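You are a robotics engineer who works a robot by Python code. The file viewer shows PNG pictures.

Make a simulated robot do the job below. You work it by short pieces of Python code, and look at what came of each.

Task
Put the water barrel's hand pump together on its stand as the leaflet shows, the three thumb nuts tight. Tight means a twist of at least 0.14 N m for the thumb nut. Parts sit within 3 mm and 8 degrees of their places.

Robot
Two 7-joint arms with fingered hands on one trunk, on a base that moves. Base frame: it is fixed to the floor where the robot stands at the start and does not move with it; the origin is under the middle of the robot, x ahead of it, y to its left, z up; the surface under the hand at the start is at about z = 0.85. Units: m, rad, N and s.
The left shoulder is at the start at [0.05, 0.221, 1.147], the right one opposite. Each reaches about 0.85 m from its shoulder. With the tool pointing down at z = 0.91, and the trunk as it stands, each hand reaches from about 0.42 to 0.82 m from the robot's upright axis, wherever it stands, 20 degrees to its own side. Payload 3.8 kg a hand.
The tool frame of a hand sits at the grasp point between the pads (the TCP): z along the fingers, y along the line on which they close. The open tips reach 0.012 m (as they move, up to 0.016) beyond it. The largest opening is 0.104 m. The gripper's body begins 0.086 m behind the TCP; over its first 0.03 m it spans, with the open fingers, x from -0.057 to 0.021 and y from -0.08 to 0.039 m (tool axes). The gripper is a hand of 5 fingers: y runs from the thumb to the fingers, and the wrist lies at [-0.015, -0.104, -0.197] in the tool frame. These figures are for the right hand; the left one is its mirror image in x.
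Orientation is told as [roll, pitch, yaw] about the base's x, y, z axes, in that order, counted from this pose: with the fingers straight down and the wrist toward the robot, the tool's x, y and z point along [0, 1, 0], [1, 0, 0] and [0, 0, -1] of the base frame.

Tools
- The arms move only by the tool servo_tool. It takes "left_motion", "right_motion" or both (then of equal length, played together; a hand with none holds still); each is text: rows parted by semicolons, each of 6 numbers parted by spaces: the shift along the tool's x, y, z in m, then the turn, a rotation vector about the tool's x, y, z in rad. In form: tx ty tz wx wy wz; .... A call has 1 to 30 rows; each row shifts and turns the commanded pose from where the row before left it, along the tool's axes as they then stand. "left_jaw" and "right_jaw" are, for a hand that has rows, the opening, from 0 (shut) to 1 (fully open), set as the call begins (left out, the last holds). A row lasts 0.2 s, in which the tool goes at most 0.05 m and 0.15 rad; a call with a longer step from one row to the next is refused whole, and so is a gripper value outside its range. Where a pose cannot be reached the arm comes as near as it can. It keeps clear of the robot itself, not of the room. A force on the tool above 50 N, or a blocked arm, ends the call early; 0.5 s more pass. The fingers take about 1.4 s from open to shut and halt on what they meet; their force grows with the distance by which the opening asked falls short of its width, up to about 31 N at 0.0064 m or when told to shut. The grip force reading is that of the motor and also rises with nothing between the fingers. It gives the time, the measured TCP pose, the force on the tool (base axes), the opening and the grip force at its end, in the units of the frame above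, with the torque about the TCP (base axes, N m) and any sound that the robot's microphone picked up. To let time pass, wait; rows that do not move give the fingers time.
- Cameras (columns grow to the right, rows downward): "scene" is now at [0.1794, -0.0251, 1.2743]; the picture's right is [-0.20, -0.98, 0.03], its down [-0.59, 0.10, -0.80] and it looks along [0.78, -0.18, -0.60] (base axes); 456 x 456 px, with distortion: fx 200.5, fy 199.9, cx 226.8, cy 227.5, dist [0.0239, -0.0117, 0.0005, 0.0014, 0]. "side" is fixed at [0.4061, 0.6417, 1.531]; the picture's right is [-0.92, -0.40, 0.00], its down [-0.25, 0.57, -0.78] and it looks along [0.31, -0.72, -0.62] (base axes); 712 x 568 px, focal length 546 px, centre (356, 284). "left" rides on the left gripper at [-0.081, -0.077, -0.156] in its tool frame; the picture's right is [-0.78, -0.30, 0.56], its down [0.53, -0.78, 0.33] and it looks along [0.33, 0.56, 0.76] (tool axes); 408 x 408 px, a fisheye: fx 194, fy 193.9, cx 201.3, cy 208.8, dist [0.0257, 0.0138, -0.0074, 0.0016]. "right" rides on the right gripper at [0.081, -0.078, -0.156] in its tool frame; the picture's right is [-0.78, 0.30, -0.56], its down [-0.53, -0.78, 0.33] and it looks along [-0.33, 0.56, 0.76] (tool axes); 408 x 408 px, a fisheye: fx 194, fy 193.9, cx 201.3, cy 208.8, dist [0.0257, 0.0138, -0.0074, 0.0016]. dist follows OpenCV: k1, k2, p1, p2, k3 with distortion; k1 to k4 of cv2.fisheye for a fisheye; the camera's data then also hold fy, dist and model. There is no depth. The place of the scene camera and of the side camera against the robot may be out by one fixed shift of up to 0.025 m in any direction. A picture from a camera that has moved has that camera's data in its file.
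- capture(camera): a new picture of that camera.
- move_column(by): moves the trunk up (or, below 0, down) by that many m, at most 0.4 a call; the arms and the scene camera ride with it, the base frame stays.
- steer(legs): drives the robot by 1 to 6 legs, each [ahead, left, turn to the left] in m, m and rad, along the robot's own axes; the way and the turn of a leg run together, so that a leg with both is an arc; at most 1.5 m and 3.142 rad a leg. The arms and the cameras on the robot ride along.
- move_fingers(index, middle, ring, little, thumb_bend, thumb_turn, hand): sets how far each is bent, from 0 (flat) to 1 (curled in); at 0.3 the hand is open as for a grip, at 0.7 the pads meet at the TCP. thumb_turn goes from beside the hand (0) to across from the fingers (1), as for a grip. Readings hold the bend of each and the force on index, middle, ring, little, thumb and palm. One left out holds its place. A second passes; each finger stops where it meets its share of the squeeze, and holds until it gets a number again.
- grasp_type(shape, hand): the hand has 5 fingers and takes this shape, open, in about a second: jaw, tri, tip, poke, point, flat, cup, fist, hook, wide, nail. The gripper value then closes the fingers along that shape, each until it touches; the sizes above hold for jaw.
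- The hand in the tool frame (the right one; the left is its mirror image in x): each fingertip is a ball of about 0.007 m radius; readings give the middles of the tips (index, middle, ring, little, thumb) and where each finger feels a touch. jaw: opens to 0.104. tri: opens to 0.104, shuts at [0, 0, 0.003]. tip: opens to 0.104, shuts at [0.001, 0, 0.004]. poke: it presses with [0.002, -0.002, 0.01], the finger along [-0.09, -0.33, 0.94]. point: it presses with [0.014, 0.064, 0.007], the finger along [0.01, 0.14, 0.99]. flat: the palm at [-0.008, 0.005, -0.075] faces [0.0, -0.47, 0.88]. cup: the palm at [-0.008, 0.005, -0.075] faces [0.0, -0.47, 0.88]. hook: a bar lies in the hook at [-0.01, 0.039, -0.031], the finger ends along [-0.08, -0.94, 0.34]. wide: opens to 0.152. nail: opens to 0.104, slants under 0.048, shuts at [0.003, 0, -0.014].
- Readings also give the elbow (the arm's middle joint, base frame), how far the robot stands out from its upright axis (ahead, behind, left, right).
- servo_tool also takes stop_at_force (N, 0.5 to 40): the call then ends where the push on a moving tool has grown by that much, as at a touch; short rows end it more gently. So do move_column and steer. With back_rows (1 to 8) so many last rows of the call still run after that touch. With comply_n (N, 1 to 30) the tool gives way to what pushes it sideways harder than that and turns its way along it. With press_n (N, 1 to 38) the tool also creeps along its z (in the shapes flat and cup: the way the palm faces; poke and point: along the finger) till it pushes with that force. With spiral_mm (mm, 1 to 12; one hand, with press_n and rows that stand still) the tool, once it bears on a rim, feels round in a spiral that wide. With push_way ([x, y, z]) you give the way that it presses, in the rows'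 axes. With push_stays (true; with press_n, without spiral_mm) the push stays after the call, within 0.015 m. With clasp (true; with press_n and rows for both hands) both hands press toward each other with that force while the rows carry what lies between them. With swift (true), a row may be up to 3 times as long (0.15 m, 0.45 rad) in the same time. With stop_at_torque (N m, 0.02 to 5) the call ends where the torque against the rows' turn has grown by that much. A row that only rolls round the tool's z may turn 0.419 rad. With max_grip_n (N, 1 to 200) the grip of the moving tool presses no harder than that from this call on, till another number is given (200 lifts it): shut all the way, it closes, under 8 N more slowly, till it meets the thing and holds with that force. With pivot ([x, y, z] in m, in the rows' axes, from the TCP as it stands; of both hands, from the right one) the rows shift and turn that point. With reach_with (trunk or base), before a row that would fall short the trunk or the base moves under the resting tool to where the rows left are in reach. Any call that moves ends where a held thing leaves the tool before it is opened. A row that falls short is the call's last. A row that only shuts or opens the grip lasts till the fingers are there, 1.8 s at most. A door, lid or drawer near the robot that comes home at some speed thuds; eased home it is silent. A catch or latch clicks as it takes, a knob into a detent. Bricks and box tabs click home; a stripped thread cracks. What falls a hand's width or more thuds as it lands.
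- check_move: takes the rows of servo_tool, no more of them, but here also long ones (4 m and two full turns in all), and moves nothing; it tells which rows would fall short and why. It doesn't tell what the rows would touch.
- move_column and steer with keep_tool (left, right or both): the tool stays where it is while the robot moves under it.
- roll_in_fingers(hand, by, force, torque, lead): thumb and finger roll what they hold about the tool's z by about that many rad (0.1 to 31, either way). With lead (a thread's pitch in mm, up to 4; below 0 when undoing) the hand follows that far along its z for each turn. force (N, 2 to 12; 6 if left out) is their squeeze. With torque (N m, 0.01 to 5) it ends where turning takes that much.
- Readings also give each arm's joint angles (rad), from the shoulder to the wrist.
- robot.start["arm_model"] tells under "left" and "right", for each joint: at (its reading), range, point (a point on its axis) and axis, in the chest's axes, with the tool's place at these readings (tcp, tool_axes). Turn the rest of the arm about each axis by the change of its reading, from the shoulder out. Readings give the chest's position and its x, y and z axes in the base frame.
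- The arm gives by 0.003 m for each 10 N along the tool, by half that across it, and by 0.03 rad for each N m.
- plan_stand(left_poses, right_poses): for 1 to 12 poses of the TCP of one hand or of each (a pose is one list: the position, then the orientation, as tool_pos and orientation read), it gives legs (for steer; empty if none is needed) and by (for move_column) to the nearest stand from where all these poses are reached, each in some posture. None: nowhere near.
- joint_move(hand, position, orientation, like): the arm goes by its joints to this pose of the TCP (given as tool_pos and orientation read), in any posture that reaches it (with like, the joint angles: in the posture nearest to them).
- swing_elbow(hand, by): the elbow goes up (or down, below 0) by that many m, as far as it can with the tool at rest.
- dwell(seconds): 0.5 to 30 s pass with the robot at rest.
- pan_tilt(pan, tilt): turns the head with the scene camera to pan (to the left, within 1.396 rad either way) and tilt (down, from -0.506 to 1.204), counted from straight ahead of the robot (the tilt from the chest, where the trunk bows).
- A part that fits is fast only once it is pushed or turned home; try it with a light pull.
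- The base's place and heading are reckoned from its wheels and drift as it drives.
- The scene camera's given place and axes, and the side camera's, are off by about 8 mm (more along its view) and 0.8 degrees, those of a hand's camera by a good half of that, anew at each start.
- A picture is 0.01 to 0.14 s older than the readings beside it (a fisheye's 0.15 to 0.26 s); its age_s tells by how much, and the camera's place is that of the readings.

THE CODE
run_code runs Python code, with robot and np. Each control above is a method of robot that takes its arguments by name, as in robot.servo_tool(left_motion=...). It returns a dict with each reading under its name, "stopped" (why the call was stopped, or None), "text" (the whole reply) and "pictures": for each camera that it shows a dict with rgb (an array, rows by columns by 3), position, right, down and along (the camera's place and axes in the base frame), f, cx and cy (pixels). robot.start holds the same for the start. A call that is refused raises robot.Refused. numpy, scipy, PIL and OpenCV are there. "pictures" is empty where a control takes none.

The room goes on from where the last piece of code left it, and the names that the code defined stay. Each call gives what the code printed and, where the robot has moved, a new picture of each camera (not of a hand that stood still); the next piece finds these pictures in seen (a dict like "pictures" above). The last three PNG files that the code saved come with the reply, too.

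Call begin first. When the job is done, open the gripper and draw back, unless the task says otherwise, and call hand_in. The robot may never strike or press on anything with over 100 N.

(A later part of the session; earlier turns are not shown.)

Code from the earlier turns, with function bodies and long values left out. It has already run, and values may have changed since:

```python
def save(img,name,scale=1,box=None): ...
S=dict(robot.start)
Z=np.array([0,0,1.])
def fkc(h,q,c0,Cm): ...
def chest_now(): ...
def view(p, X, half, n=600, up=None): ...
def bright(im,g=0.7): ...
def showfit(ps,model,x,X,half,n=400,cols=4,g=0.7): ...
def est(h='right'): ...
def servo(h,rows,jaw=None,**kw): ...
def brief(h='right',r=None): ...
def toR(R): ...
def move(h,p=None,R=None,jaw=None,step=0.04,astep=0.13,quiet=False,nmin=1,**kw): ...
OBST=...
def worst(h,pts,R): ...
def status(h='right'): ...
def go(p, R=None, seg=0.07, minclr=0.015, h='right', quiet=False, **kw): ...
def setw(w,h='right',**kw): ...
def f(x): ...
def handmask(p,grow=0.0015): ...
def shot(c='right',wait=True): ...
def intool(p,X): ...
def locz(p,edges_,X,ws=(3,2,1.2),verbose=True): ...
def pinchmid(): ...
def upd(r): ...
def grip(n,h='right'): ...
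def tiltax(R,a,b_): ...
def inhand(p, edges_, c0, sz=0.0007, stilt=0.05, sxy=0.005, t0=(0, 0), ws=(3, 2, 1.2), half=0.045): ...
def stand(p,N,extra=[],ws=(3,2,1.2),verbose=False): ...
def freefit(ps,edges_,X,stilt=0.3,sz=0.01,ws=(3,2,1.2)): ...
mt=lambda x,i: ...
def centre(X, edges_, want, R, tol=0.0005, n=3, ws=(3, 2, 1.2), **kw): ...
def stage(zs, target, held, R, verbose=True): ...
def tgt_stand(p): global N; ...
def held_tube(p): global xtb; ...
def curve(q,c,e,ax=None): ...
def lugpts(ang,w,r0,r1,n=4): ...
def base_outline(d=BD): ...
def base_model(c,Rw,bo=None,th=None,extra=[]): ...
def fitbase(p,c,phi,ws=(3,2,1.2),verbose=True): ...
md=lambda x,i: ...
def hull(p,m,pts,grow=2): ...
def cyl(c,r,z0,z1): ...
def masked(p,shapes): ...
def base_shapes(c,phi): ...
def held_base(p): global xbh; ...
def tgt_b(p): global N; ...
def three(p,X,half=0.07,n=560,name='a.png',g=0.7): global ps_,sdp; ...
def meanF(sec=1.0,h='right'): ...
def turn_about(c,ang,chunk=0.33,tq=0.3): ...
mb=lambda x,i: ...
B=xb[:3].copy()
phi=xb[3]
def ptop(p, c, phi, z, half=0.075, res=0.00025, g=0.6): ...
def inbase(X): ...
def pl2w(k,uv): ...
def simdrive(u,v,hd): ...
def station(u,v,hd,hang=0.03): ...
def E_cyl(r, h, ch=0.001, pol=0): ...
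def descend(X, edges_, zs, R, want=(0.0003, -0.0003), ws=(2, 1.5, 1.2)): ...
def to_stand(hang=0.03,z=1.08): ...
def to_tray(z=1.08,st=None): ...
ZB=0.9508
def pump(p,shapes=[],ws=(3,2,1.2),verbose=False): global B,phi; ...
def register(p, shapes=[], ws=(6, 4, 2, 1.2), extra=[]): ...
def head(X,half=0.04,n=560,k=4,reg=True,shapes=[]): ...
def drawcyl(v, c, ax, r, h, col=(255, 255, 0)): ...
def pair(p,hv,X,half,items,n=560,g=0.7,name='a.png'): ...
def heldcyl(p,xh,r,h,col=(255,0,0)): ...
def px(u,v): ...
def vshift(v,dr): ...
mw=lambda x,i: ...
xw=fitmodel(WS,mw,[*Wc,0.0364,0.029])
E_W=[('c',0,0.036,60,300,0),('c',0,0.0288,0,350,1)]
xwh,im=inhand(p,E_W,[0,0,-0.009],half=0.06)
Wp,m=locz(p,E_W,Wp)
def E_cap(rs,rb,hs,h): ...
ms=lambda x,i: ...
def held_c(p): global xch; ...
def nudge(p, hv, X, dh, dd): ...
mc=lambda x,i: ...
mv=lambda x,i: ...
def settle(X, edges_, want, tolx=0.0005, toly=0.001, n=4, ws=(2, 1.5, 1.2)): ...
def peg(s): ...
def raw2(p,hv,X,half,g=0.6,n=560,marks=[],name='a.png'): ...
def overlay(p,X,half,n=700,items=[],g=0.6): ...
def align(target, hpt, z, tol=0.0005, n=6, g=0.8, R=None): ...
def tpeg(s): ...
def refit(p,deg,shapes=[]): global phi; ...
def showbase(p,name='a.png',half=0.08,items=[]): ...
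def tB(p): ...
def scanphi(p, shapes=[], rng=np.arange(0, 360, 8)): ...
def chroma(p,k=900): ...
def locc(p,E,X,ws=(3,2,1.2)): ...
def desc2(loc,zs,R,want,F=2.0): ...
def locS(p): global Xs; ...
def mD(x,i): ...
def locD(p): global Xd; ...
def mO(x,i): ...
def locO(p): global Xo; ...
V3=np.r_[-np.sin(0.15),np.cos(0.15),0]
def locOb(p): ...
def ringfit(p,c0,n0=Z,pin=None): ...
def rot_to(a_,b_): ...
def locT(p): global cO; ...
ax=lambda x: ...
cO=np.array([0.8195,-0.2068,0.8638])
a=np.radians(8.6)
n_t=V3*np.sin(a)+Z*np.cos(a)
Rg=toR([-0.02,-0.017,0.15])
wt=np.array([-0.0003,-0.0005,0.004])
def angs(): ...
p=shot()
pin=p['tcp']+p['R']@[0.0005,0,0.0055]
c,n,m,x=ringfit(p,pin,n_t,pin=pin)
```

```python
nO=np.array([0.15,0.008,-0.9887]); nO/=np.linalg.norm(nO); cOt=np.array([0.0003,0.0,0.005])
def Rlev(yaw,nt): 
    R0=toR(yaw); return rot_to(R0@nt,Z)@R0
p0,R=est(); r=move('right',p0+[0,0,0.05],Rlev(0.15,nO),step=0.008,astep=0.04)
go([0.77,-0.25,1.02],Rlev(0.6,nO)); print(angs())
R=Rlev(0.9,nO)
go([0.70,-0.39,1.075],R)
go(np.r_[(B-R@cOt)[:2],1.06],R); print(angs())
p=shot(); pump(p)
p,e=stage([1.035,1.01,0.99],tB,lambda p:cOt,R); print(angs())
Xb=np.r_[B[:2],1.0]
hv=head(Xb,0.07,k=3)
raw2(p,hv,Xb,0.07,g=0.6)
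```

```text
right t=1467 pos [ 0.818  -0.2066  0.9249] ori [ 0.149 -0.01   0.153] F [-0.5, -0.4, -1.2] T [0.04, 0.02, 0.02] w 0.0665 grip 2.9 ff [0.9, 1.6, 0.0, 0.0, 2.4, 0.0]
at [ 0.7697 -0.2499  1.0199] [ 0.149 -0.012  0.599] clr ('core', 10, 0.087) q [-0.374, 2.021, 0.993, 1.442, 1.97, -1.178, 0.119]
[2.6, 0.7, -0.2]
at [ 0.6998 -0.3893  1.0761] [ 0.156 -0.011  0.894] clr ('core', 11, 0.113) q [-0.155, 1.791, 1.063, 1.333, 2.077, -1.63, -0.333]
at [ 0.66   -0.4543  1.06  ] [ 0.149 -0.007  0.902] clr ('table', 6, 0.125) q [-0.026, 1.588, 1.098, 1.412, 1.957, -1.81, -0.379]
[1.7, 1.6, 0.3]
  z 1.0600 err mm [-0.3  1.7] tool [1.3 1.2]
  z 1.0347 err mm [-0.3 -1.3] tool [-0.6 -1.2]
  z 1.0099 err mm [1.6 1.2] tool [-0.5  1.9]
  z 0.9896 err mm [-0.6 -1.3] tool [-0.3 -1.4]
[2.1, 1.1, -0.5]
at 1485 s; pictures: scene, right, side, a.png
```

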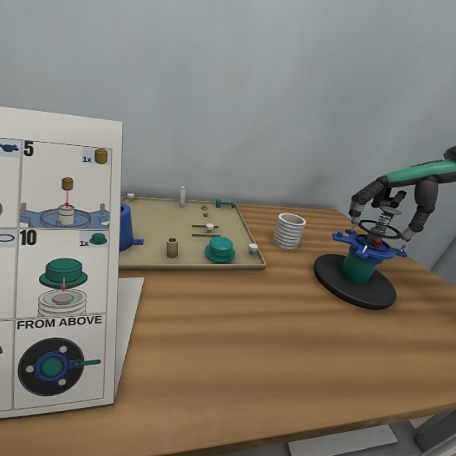

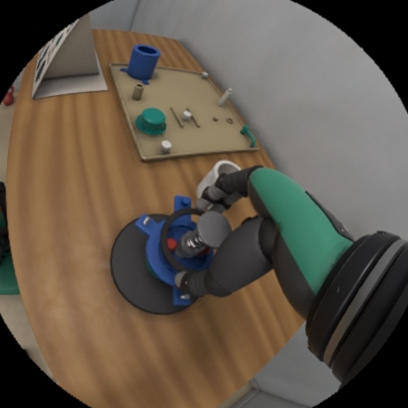

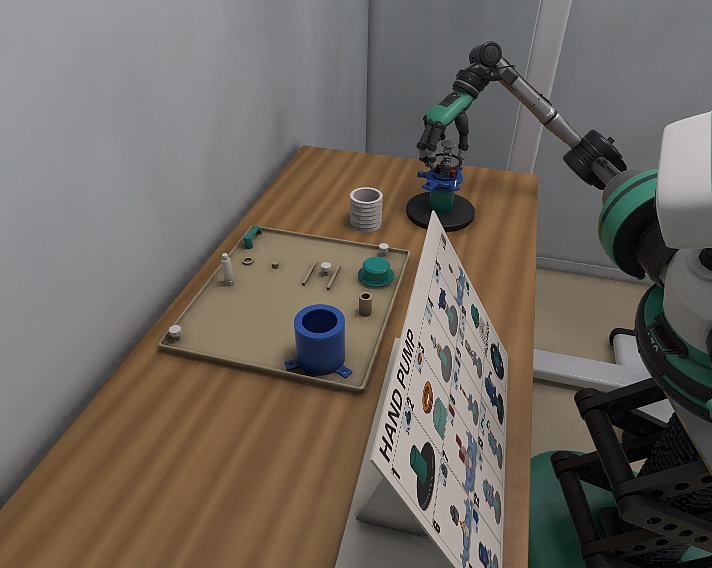

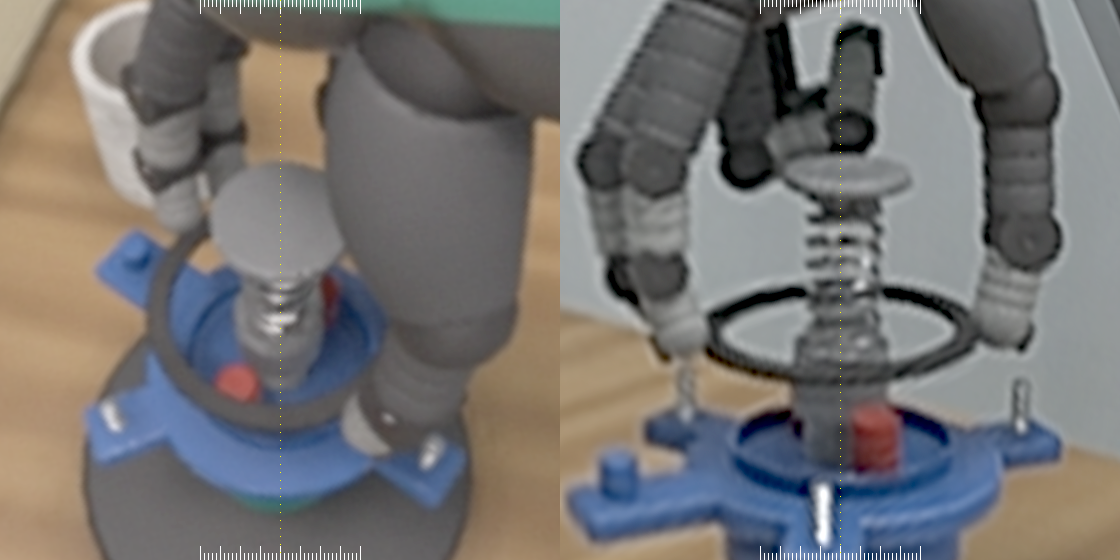

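```python
p,e=stage([0.977,0.968],tB,lambda p:cOt,R)
p,e=align(tB,cOt,0.967,tol=0.0006,n=4); print(angs())
Xb=np.r_[B[:2],0.958]
hv=head(Xb,0.05,k=4,n=700)
c,n,m,x=ringfit(p,p['tcp']+p['R']@cOt,Z,pin=p['tcp']+p['R']@cOt); print(intool(p,c),n,c-B)
raw2(p,hv,Xb,0.05,g=0.6,n=700)
save(view(shot('scene',False),np.r_[B[:2],1.02],0.06,500)['rgb'],'b.png')
```

```text
z 0.9896 err mm [-0.7 -1.4] tool [-0.3 -1.5]
  z 0.9775 err mm [-1.4 -0.4] tool [ 0.9 -1.2]
  z 0.9681 err mm [ 0.6 -0.5] tool [-0.8 -0. ]
  align z 0.9681 tool err mm [-0.8  0. ]
  align z 0.9669 tool err mm [-0.8  0.9]
  align z 0.9664 tool err mm [ 0.7 -0.5]
  align z 0.9674 tool err mm [0.7 0.7]
  align z 0.9667 tool err mm [1.  1.8]
[2.7, 1.2, -0.1]
fit [ 0.6563 -0.4543  0.962   0.0598  0.1496] n 38 med 0.21
[ 0.0006 -0.0017  0.0049] [ 0.149  -0.0595  0.987 ] [-0.0017 -0.0032  0.0112]
at 1501 s; pictures: scene, right, side, a.png, b.png
```

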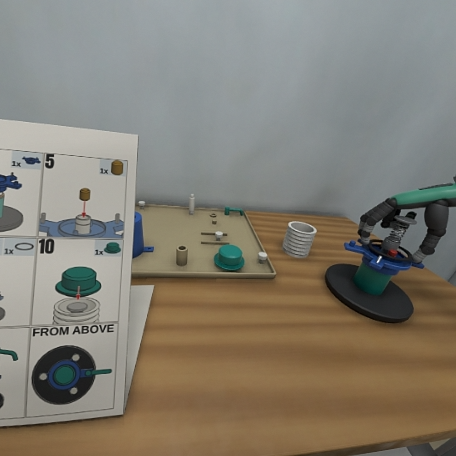

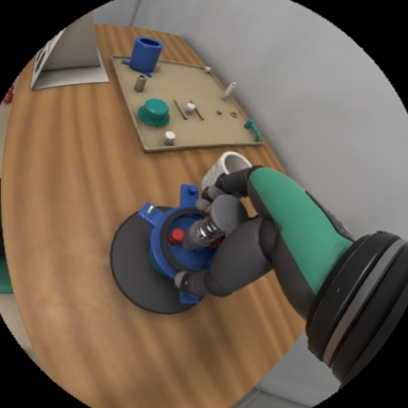

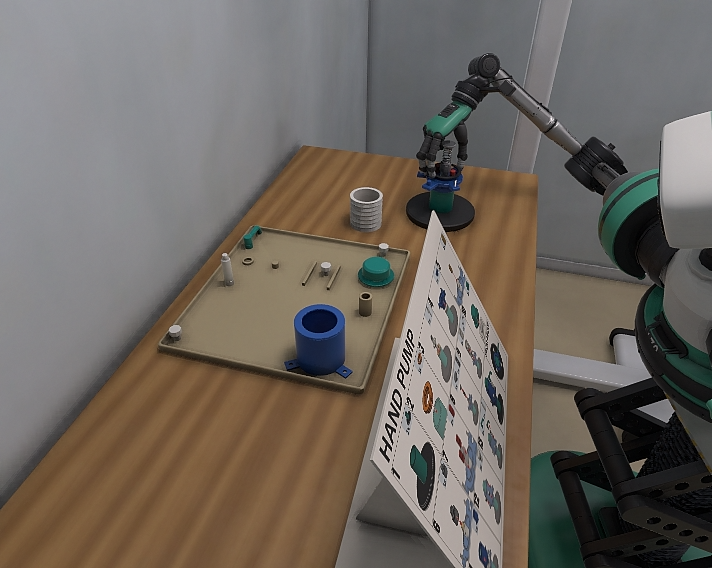

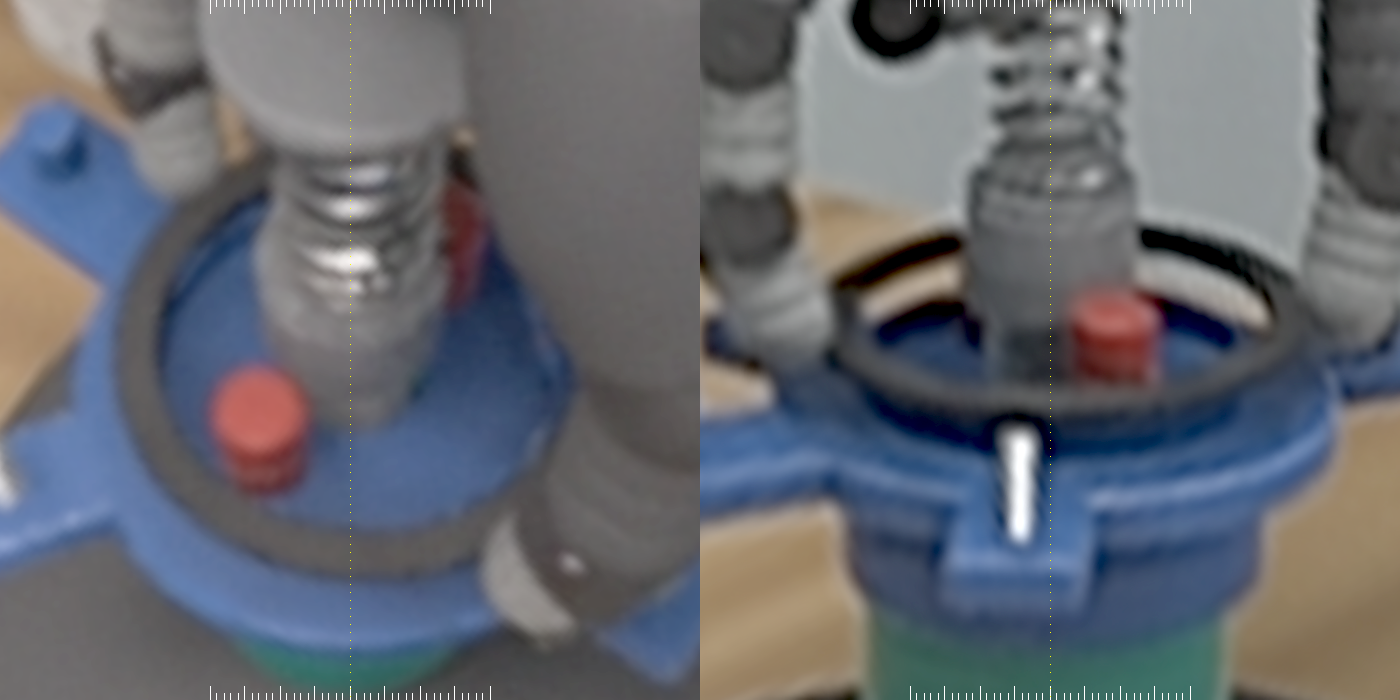

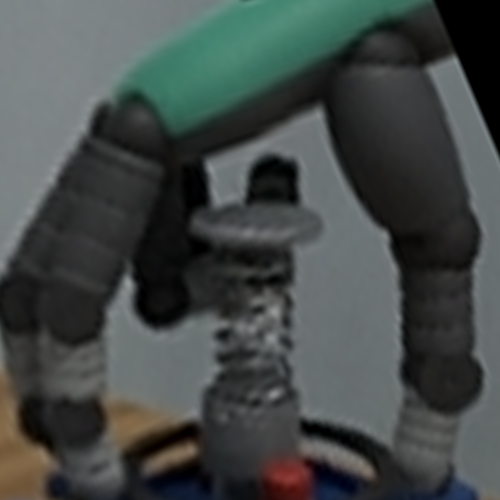

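```python
def wstep(d,**kw):
    R_=est()[1]; return servo('right',[np.r_[R_.T@np.asarray(w,float),0,0,0] for w in d],**kw)
e=p['R']@np.array([0.0008,0.0022,0]); e[2]=0
wstep([e*0.5+[0,0,-0.0007],e*0.5+[0,0,-0.0008]],stop_at_force=1.5)
p=shot(); pump(p); e=B-(p['tcp']+p['R']@cOt); print(p['tcp'],np.round(p['R'].T@np.r_[e[:2],0]*1000,1))
hv=head(Xb,0.05,k=3,n=700)
raw2(p,hv,Xb,0.05,g=0.6,n=700)
```

```text
[ 0.6591 -0.4517  0.9649] [-0.2 -0.  -0. ]
at 1507 s; pictures: scene, side, a.png
```

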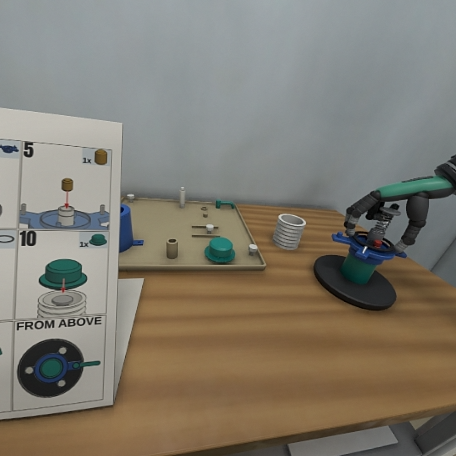

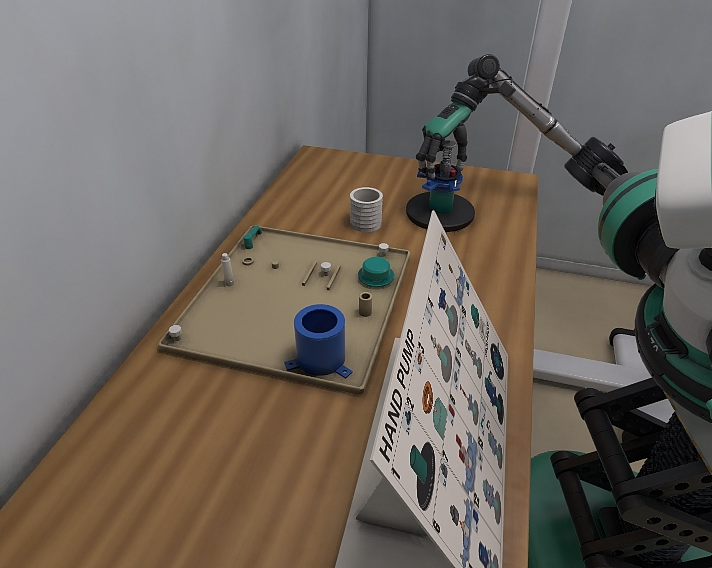

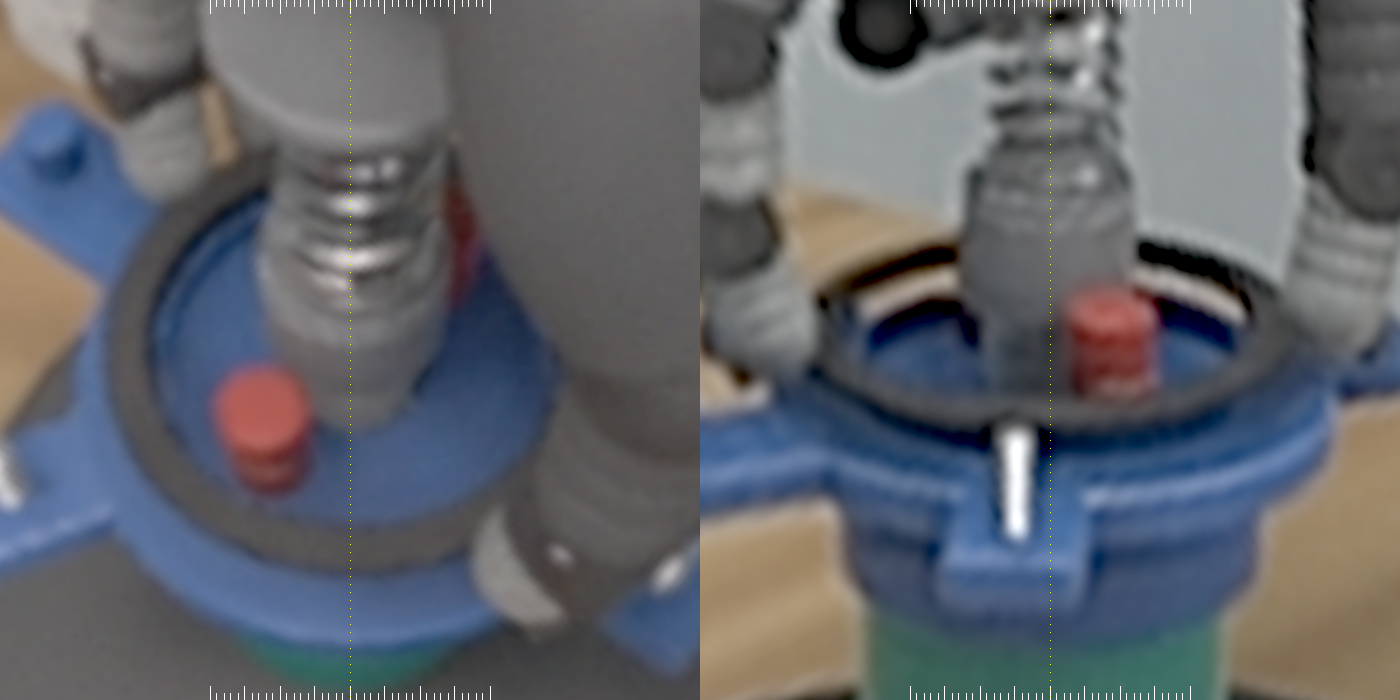

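```python
r=wstep([[0,0,-0.0007]]*9,stop_at_force=1.2); brief(); print(S.get('right_touch'))
p=shot(); three(p,Xb,0.055,name='b.png')
setw(0.074); upd(robot.dwell(seconds=0.5)); brief()
p=shot(); hv=head(Xb,0.05,k=3,n=700)
raw2(p,hv,Xb,0.05,g=0.6,n=700)
```

```text
>> stopped in row 8 (right hand): the force on the tool changed by as much as was asked; the commanded pose now lies on the row's line, as far along as the tool got
right t=1509 pos [ 0.6586 -0.4518  0.9613] ori [ 0.152 -0.006  0.898] F [0.5, 0.7, 1.2] T [0.01, 0.0, 0.05] w 0.0660 grip 2.9 ff [0.8, 2.3, 0.0, 0.0, 2.6, 0.0]
[[0.0083, 0.035, 0.0074], [-0.0069, 0.0367, 0.0069], None, None, [0.0005, -0.0357, 0.0042]]
right t=1512 pos [ 0.6587 -0.4518  0.9605] ori [ 0.152 -0.006  0.897] F [0.4, 0.6, -0.7] T [-0.03, 0.05, 0.02] w 0.0741 grip 0.0 ff [0.0, 0.0, 0.0, 0.0, 0.1, 0.0]
at 1517 s; pictures: scene, right, side, b.png, a.png
```

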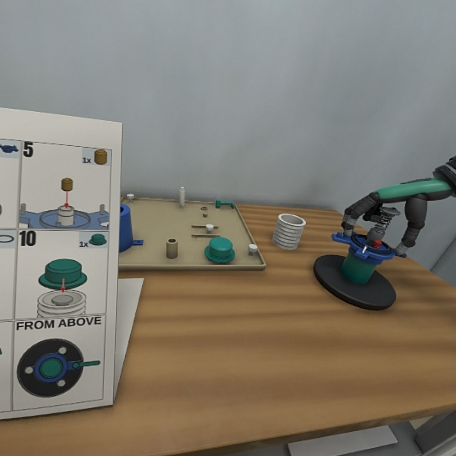

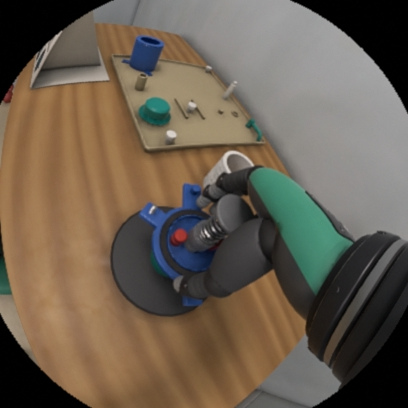

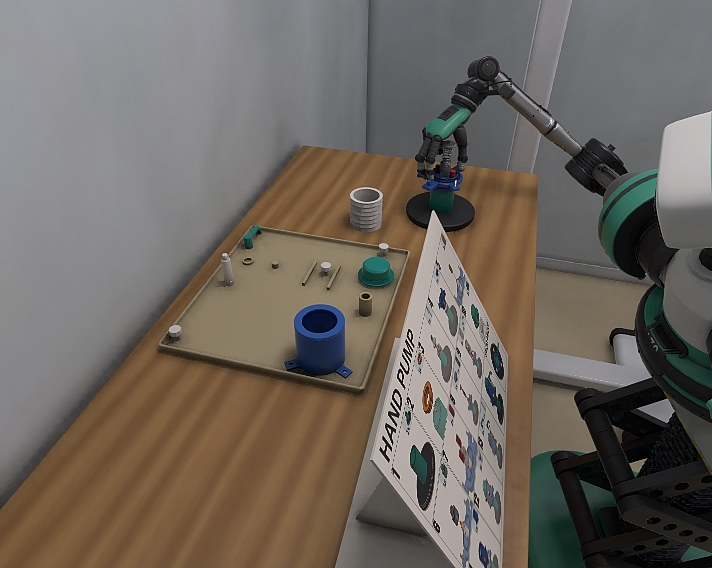

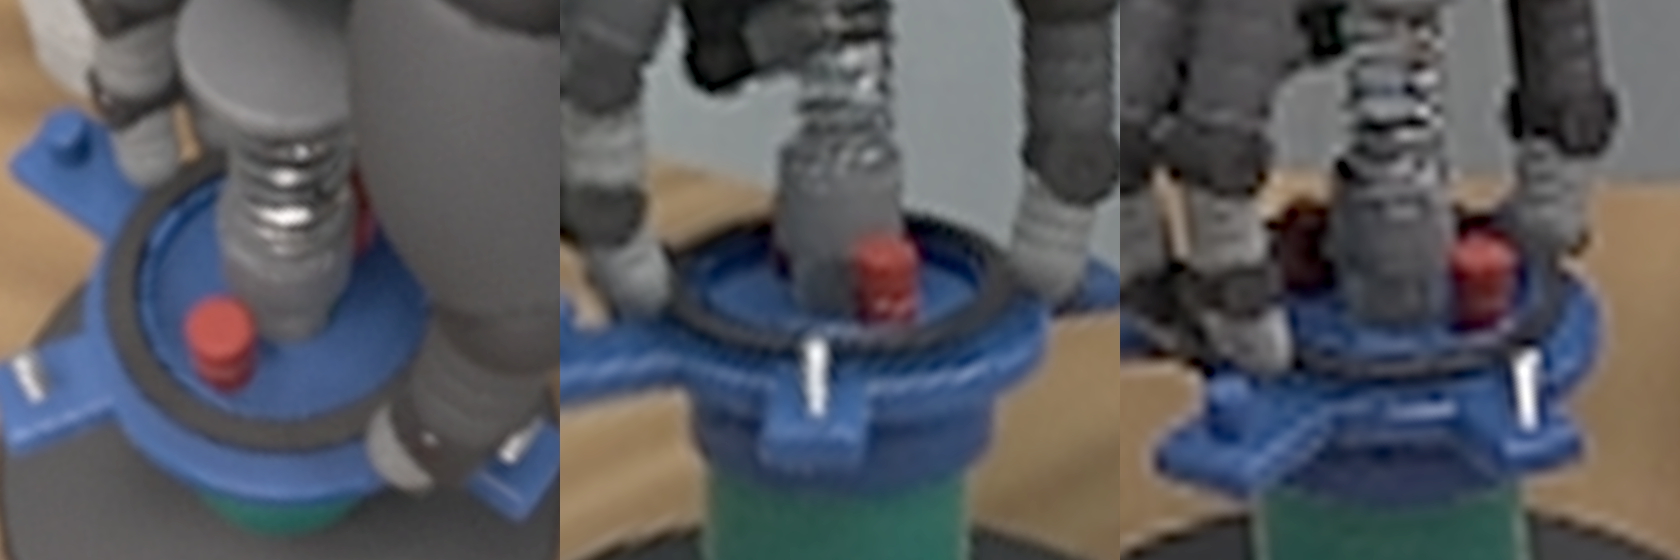

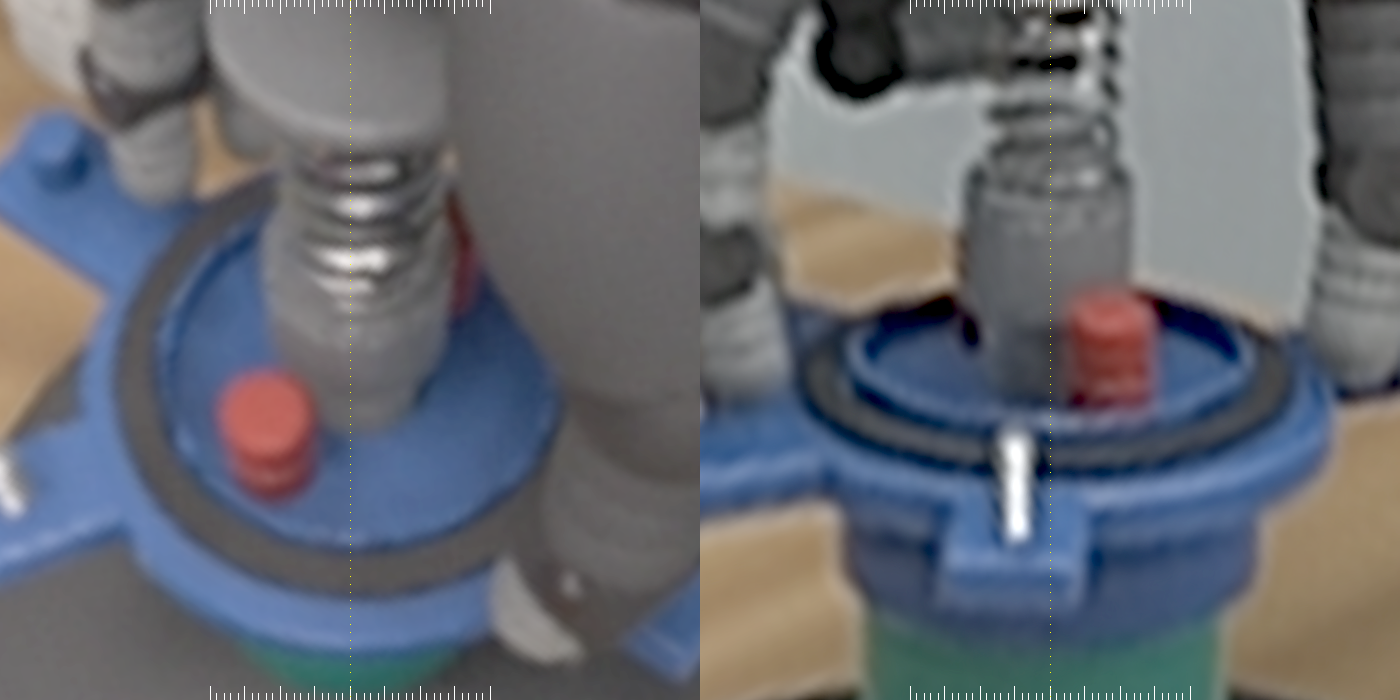

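```python
r=wstep([[0,0,0.005]]*4+[[0,0,0.01]]*8,stop_at_force=2); brief()
go(np.r_[B[:2]+[0.03,0.05],1.07],1.3)
p=shot(); pump(p); print(B,np.degrees(phi))
Xb=np.r_[B[:2],0.985]
hv=head(Xb,0.06,k=4,n=700)
raw2(p,hv,Xb,0.06,g=0.6,n=700)
print(E_W,xw,xwh,Wp)
```

```text
right t=1521 pos [ 0.6586 -0.4507  1.0618] ori [ 0.152 -0.006  0.898] F [0.8, 0.1, -0.1] T [0.0, 0.02, 0.0] w 0.0741 grip 0.0 ff [0.1, 0.1, 0.0, 0.0, 0.0, 0.0]
at [ 0.6876 -0.4015  1.0697] [ 0.004 -0.003  1.304] clr ('pole', 6, 0.135) q [-0.152, 1.799, 1.038, 1.297, 2.171, -1.73, -0.773]
[ 0.6587 -0.4529  0.9508] 72.2102904524057
[('c', 0, 0.036, 60, 300, 0), ('c', 0, 0.0288, 0, 350, 1)] [ 0.9086 -0.1775  0.9322  0.0359  0.0287] [-0.0025 -0.0003 -0.009  -0.0025  0.0163] [ 0.8014 -0.3377  0.9261]
at 1530 s; pictures: scene, right, side, a.png
```

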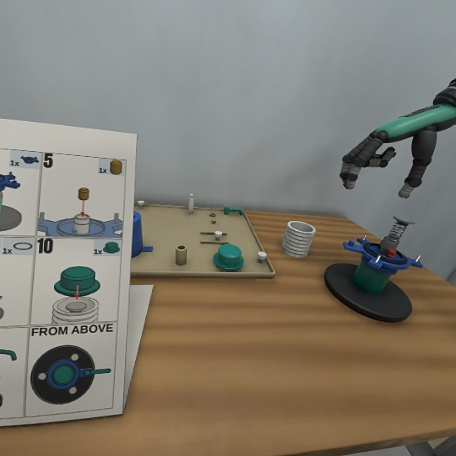

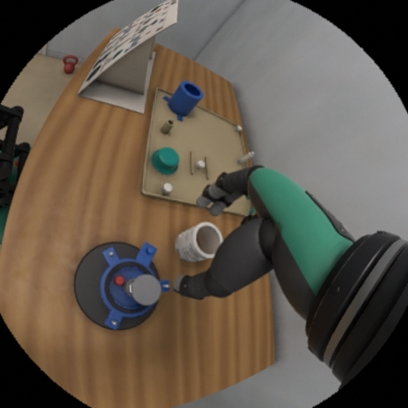

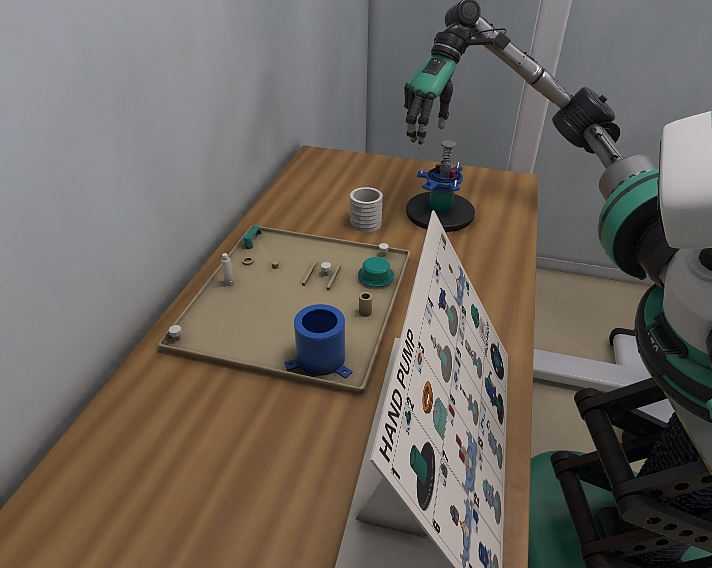

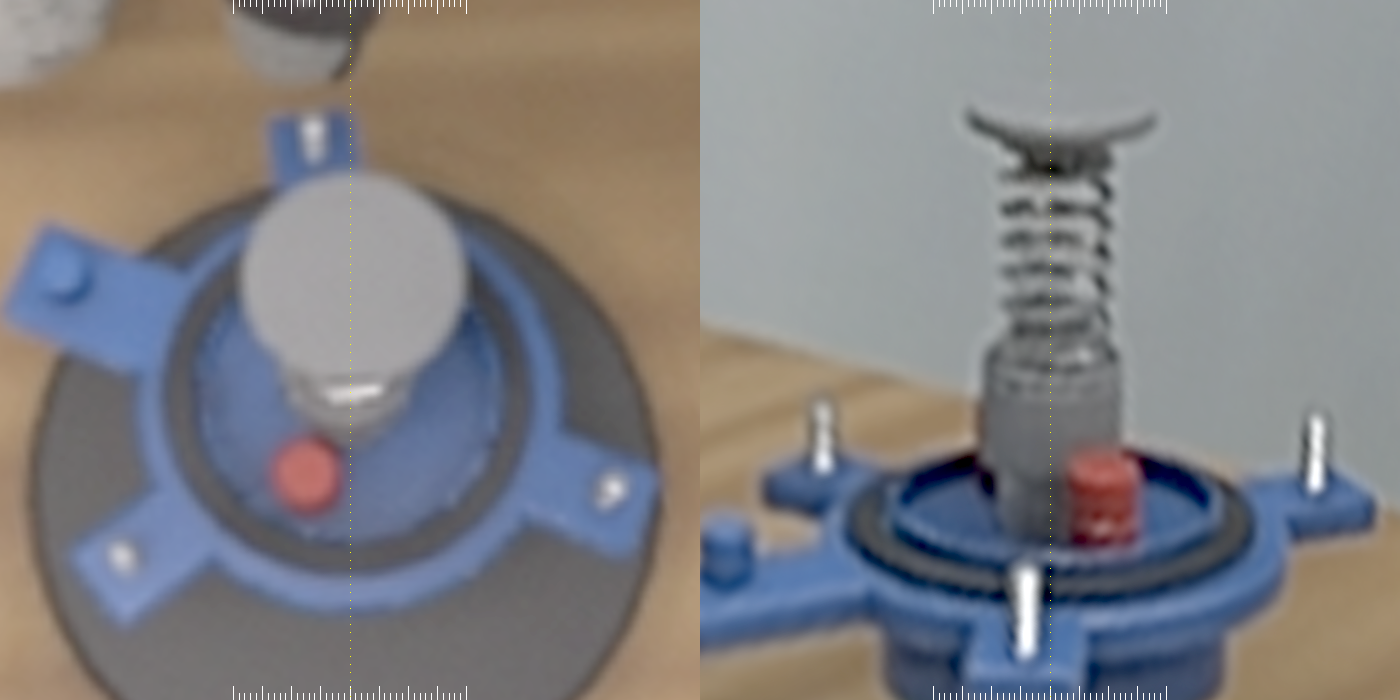

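```python
setw(0.088)
R=toR(1.0); want=np.array([-0.0005,0.0,0])
go([0.76,-0.34,1.03],R)
go([0.80,-0.338,0.975],R)
Xw=Wp.copy()
def locW(p):
    global Xw
    Xw,m=locz(p,E_W,Xw,ws=(4,3,2,1.2),verbose=False); return Xw
X,p=desc2(locW,[0.95,0.935,0.917],R,want[:2]); print(Xw,worst('right',*fkc('right',S['right_joint angles'],*chest_now())))
v1=view(p,Xw-[0,0,0.02],0.07,650); v2=view(shot('scene',False),Xw-[0,0,0.02],0.07,650)
for v in(v1,v2): v['rgb']=bright(v['rgb']); drawcyl(v,Xw,Z,0.036,0.0745)
save(np.hstack([v1['rgb'],v2['rgb']]),'a.png')
```

```text
at [ 0.7601 -0.3398  1.0306] [-0.002 -0.002  0.998] clr ('core', 11, 0.109) q [-0.361, 1.916, 1.044, 1.306, 2.08, -1.395, -0.511]
at [ 0.7995 -0.3385  0.9745] [ 0.002 -0.002  1.001] clr ('core', 11, 0.067) q [-0.513, 1.97, 1.005, 1.189, 2.154, -1.265, -0.642]
  z 0.9746 off mm [-1.5 -1.7]
  z 0.9505 off mm [-1.2 -1.1]
  z 0.9353 off mm [ 0.7 -1.6]
  z 0.9176 off mm [0.3 1.6]
[ 0.8    -0.3414  0.9261] ('core', 11, 0.027)
at 1540 s; pictures: scene, right, side, a.png
```

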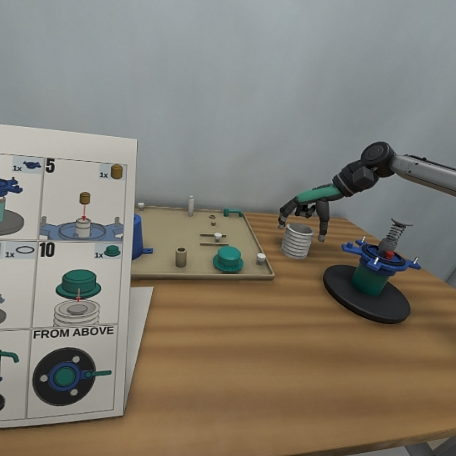

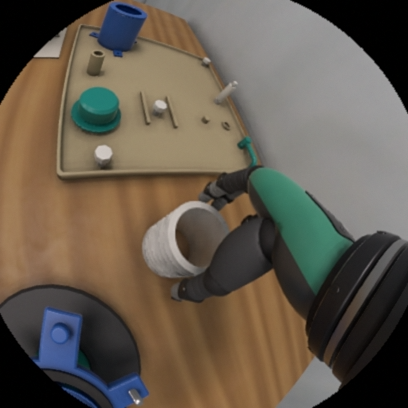

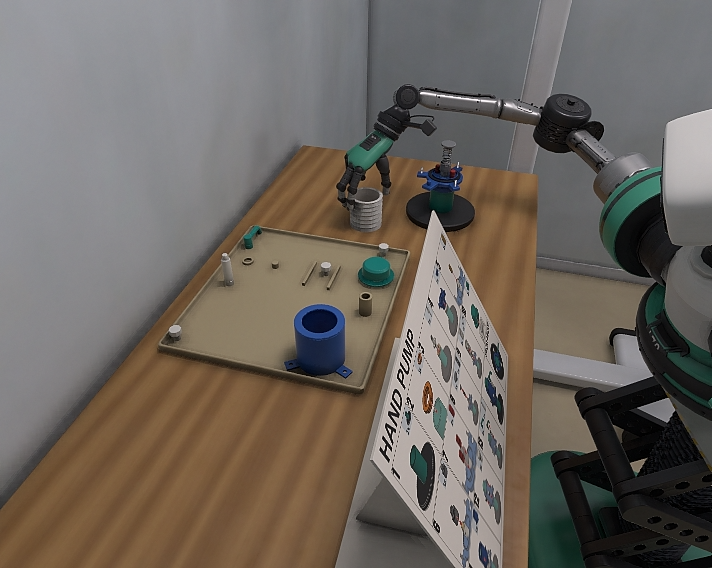

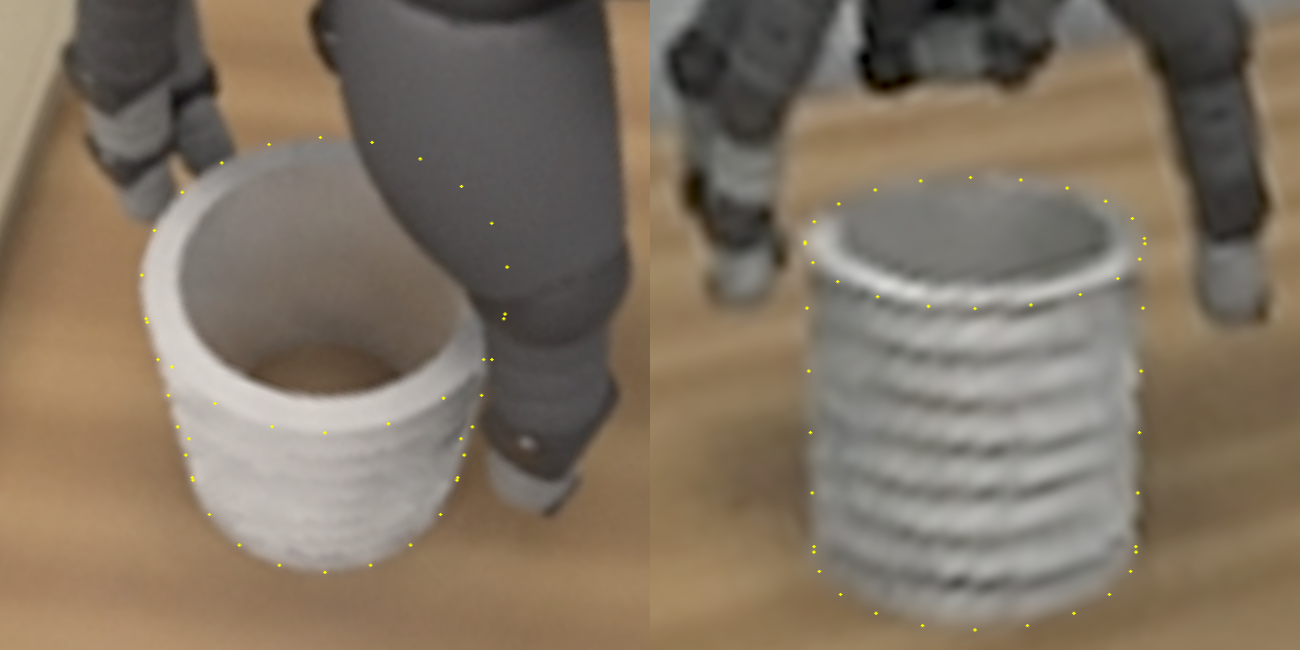

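```python
r=servo('right',[[0.0002,0.001,0,0,0,0]]); setw(0.078); grip(6)
p0,R=est(); r=move('right',p0+[0,0,0.03],R,step=0.006,stop_at_force=4)
go(p0+[-0.02,0,0.12],R)
p=shot()
E_W2=[('c',0,0.036,60,300,0),('c',0,0.0288,0,350,1),('c',-0.0735,0.0355,-70,70,0,12),('s',-0.07,-0.004,0.036,1,0,8),('s',-0.07,-0.004,0.036,-1,0,8)]
xwh,im=inhand(p,E_W2,[-0.0003,0.0,-0.0085],half=0.07); save(im,'a.png'); print(S['right_touch'])
ax=p['R'].T@tiltax(p['R'],xwh[3],xwh[4]); print(ax, xwh[:3]-ax*0.0745)
```

```text
grip w 0.0656 [2.5, 3.0, 0.0, 0.1, 5.5, 0.0] F [0.3, -1.2, 0.6] touch [[0.0073, 0.0339, 0.004], [-0.0074, 0.0336, 0.0037], None, None, [0.0017, -0.0361, 0.0036]] tips [[0.0087, 0.0388, 0.0048], [-0.0084, 0.0388, 0.0042], [-0.0004, -0.041, 0.0025]]
right t=1545 pos [ 0.8001 -0.3414  0.9474] ori [-0.003  0.005  1.002] F [0.3, 0.5, 0.0] T [-0.01, -0.03, 0.0] w 0.0656 grip 5.7 ff [2.4, 3.3, 0.1, 0.0, 5.5, 0.0]
at [ 0.7792 -0.3424  1.0368] [-0.004  0.006  1.002] clr ('core', 11, 0.08) q [-0.382, 2.002, 1.007, 1.168, 2.142, -1.395, -0.585]
fit [-0.     -0.0009 -0.0086 -0.0033 -0.001 ] n 44 med 0.10
[[0.0071, 0.034, 0.0035], [-0.0067, 0.0338, 0.004], None, None, [0.0011, -0.0358, 0.0031]]
[ 0.001  -0.0033 -1.    ] [-0.0001 -0.0007  0.0659]
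at 1547 s; pictures: scene, right, side, a.png
```

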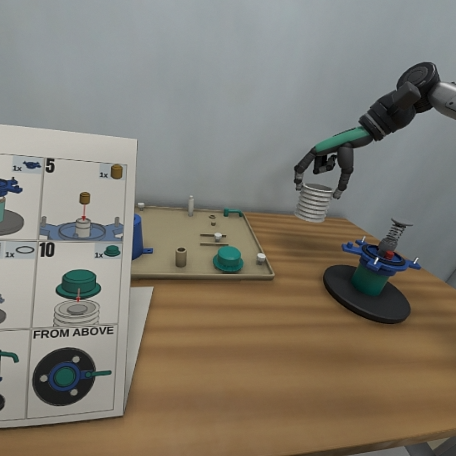

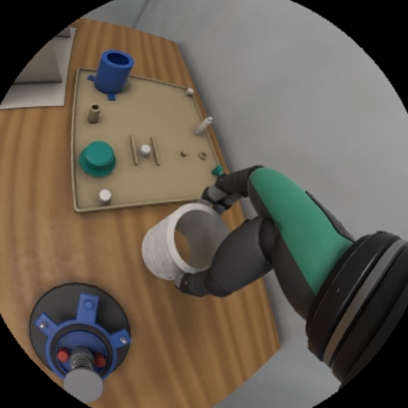

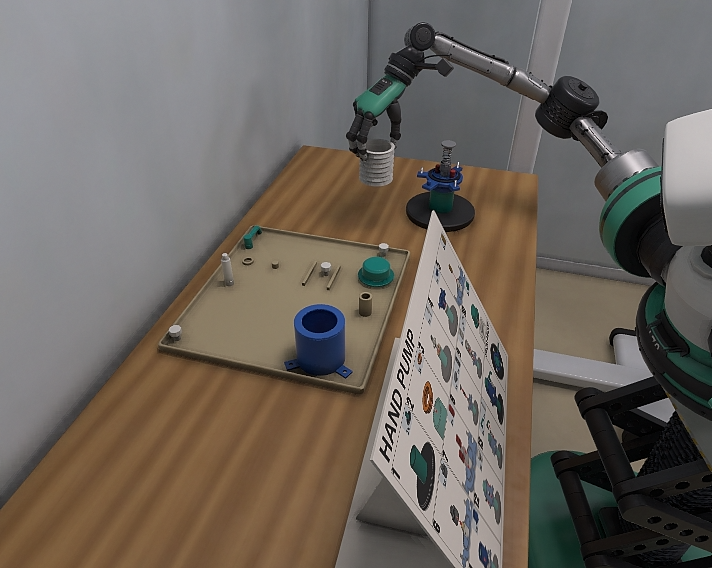

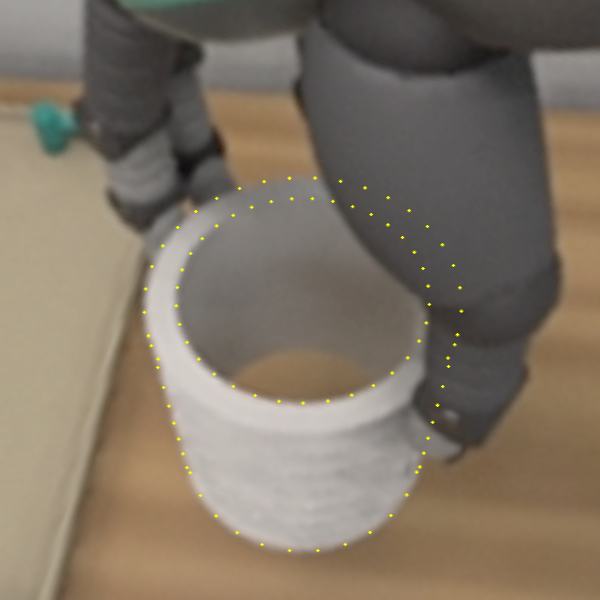

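```python
OBST.pop('bellows',None); hp=np.array([-0.0001,-0.0007,0.0659])
R=toR(1.55)
go([0.75,-0.36,1.118],1.2)
go(np.r_[(B-R@hp)[:2],1.118],R)
def tBm(r,z0,z1):
    def f(p):
        pump(p,[cyl(p['tcp']+p['R']@np.array([0,0,0]),r,z0,z1)]); return np.r_[B[:2],ZB]
    return f
tW=tBm(0.037,-0.067,0.01)
p,e=stage([1.09,1.065,1.045,1.03],tW,lambda p:hp,R)
Xb=np.r_[B[:2],0.96]
hv=head(Xb,0.055,k=4,n=700,shapes=[cyl(p['tcp'],0.037,-0.067,0.01)])
raw2(p,hv,Xb,0.055,g=0.7,n=700)
```

```text
at [ 0.7494 -0.3602  1.1188] [0.003 0.    1.202] clr ('core', 10, 0.136) q [-0.335, 2.14, 1.075, 0.892, 2.264, -1.684, -0.799]
at [ 0.6592 -0.4525  1.1175] [-0.002 -0.001  1.551] clr ('pole', 10, 0.15) q [-0.089, 1.916, 1.007, 1.014, 2.283, -2.014, -1.07]
  z 1.1174 err mm [-0.1  0.5] tool [0.1 0.5]
  z 1.0904 err mm [1.9 3.2] tool [-1.9  3.2]
  z 1.0657 err mm [-0.5  1.1] tool [0.5 1.1]
  z 1.0448 err mm [-0.5 -0.4] tool [ 0.5 -0.5]
  z 1.0298 err mm [ 0.2 -1.5] tool [-0.2 -1.5]
at 1565 s; pictures: scene, right, side, a.png
```

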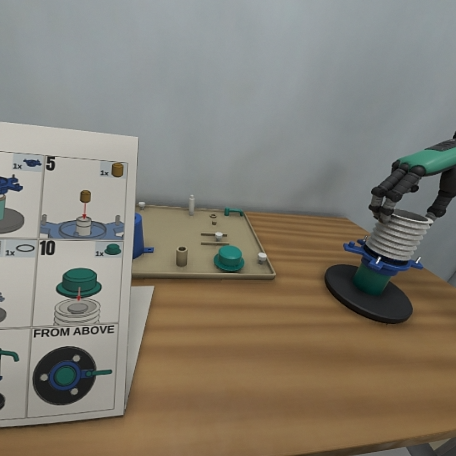

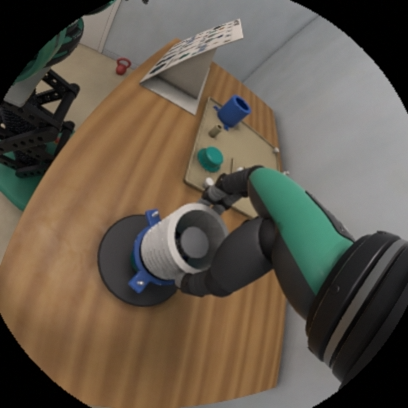

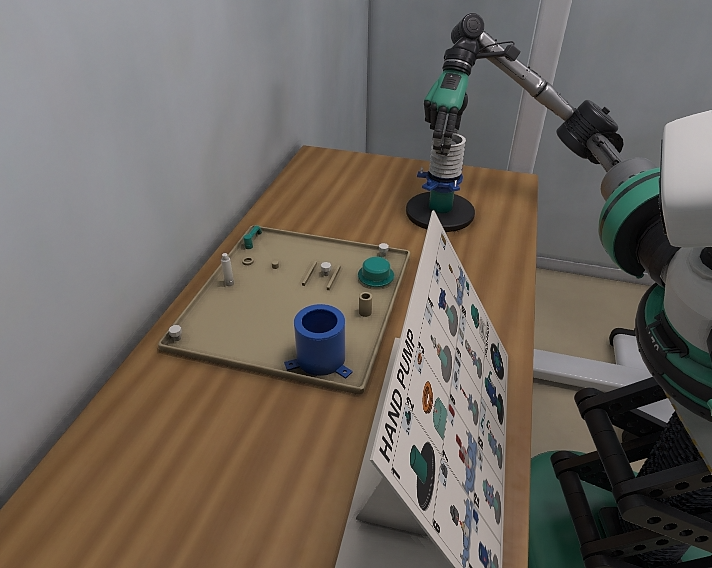

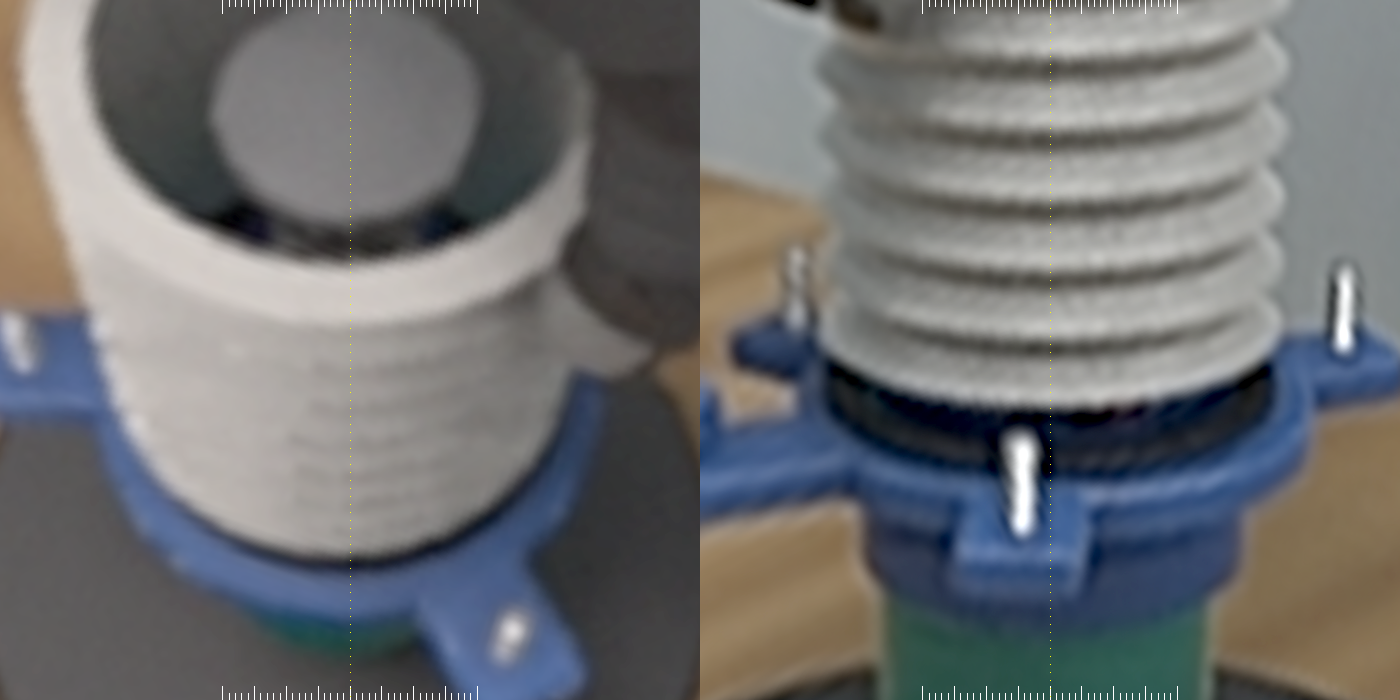

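```python
r=servo('right',[[-0.0004,-0.0006,0.0015,0,0,0],[-0.0003,-0.0005,0.0015,0,0,0]],stop_at_force=2)
p=shot(); tW(p); print(p['tcp'],np.round((intool(p,B)-hp)*1000,1))
r=servo('right',[[0,0,0.0008,0,0,0]]*14,stop_at_force=2.5); brief(); print(r.get('heard')); meanF(0.8); print(S['right_touch'])
p=shot(); tW(p); print(np.round((intool(p,B)-hp)*1000,1))
hv=head(Xb,0.055,k=4,n=700,shapes=[cyl(p['tcp'],0.037,-0.067,0.01)])
raw2(p,hv,Xb,0.055,g=0.7,n=700)
```

```text
[ 0.6587 -0.4517  1.0267] [-0.2 -0.3 10. ]
   >> stopped in row 12 (right hand): the force on the tool changed by as much as was asked; the commanded pose now lies on the row's line, as far along as the tool got
right t=1569 pos [ 0.6593 -0.4512  1.0197] ori [0.    0.    1.549] F [0.6, 0.1, 1.3] T [0.02, 0.0, 0.03] w 0.0655 grip 6.0 ff [2.5, 3.4, 0.0, 0.0, 5.6, 0.0]
None
meanF [0.26, 0.23, 0.96] T [-0.03, -0.03, 0.02] pos [0.6591, -0.4527, 1.0199]
[[0.0067, 0.0335, 0.0041], [-0.0071, 0.0343, 0.0035], None, None, [0.0009, -0.036, 0.0033]]
[-0.5  0.4  3.1]
at 1576 s; pictures: scene, right, side, a.png
```

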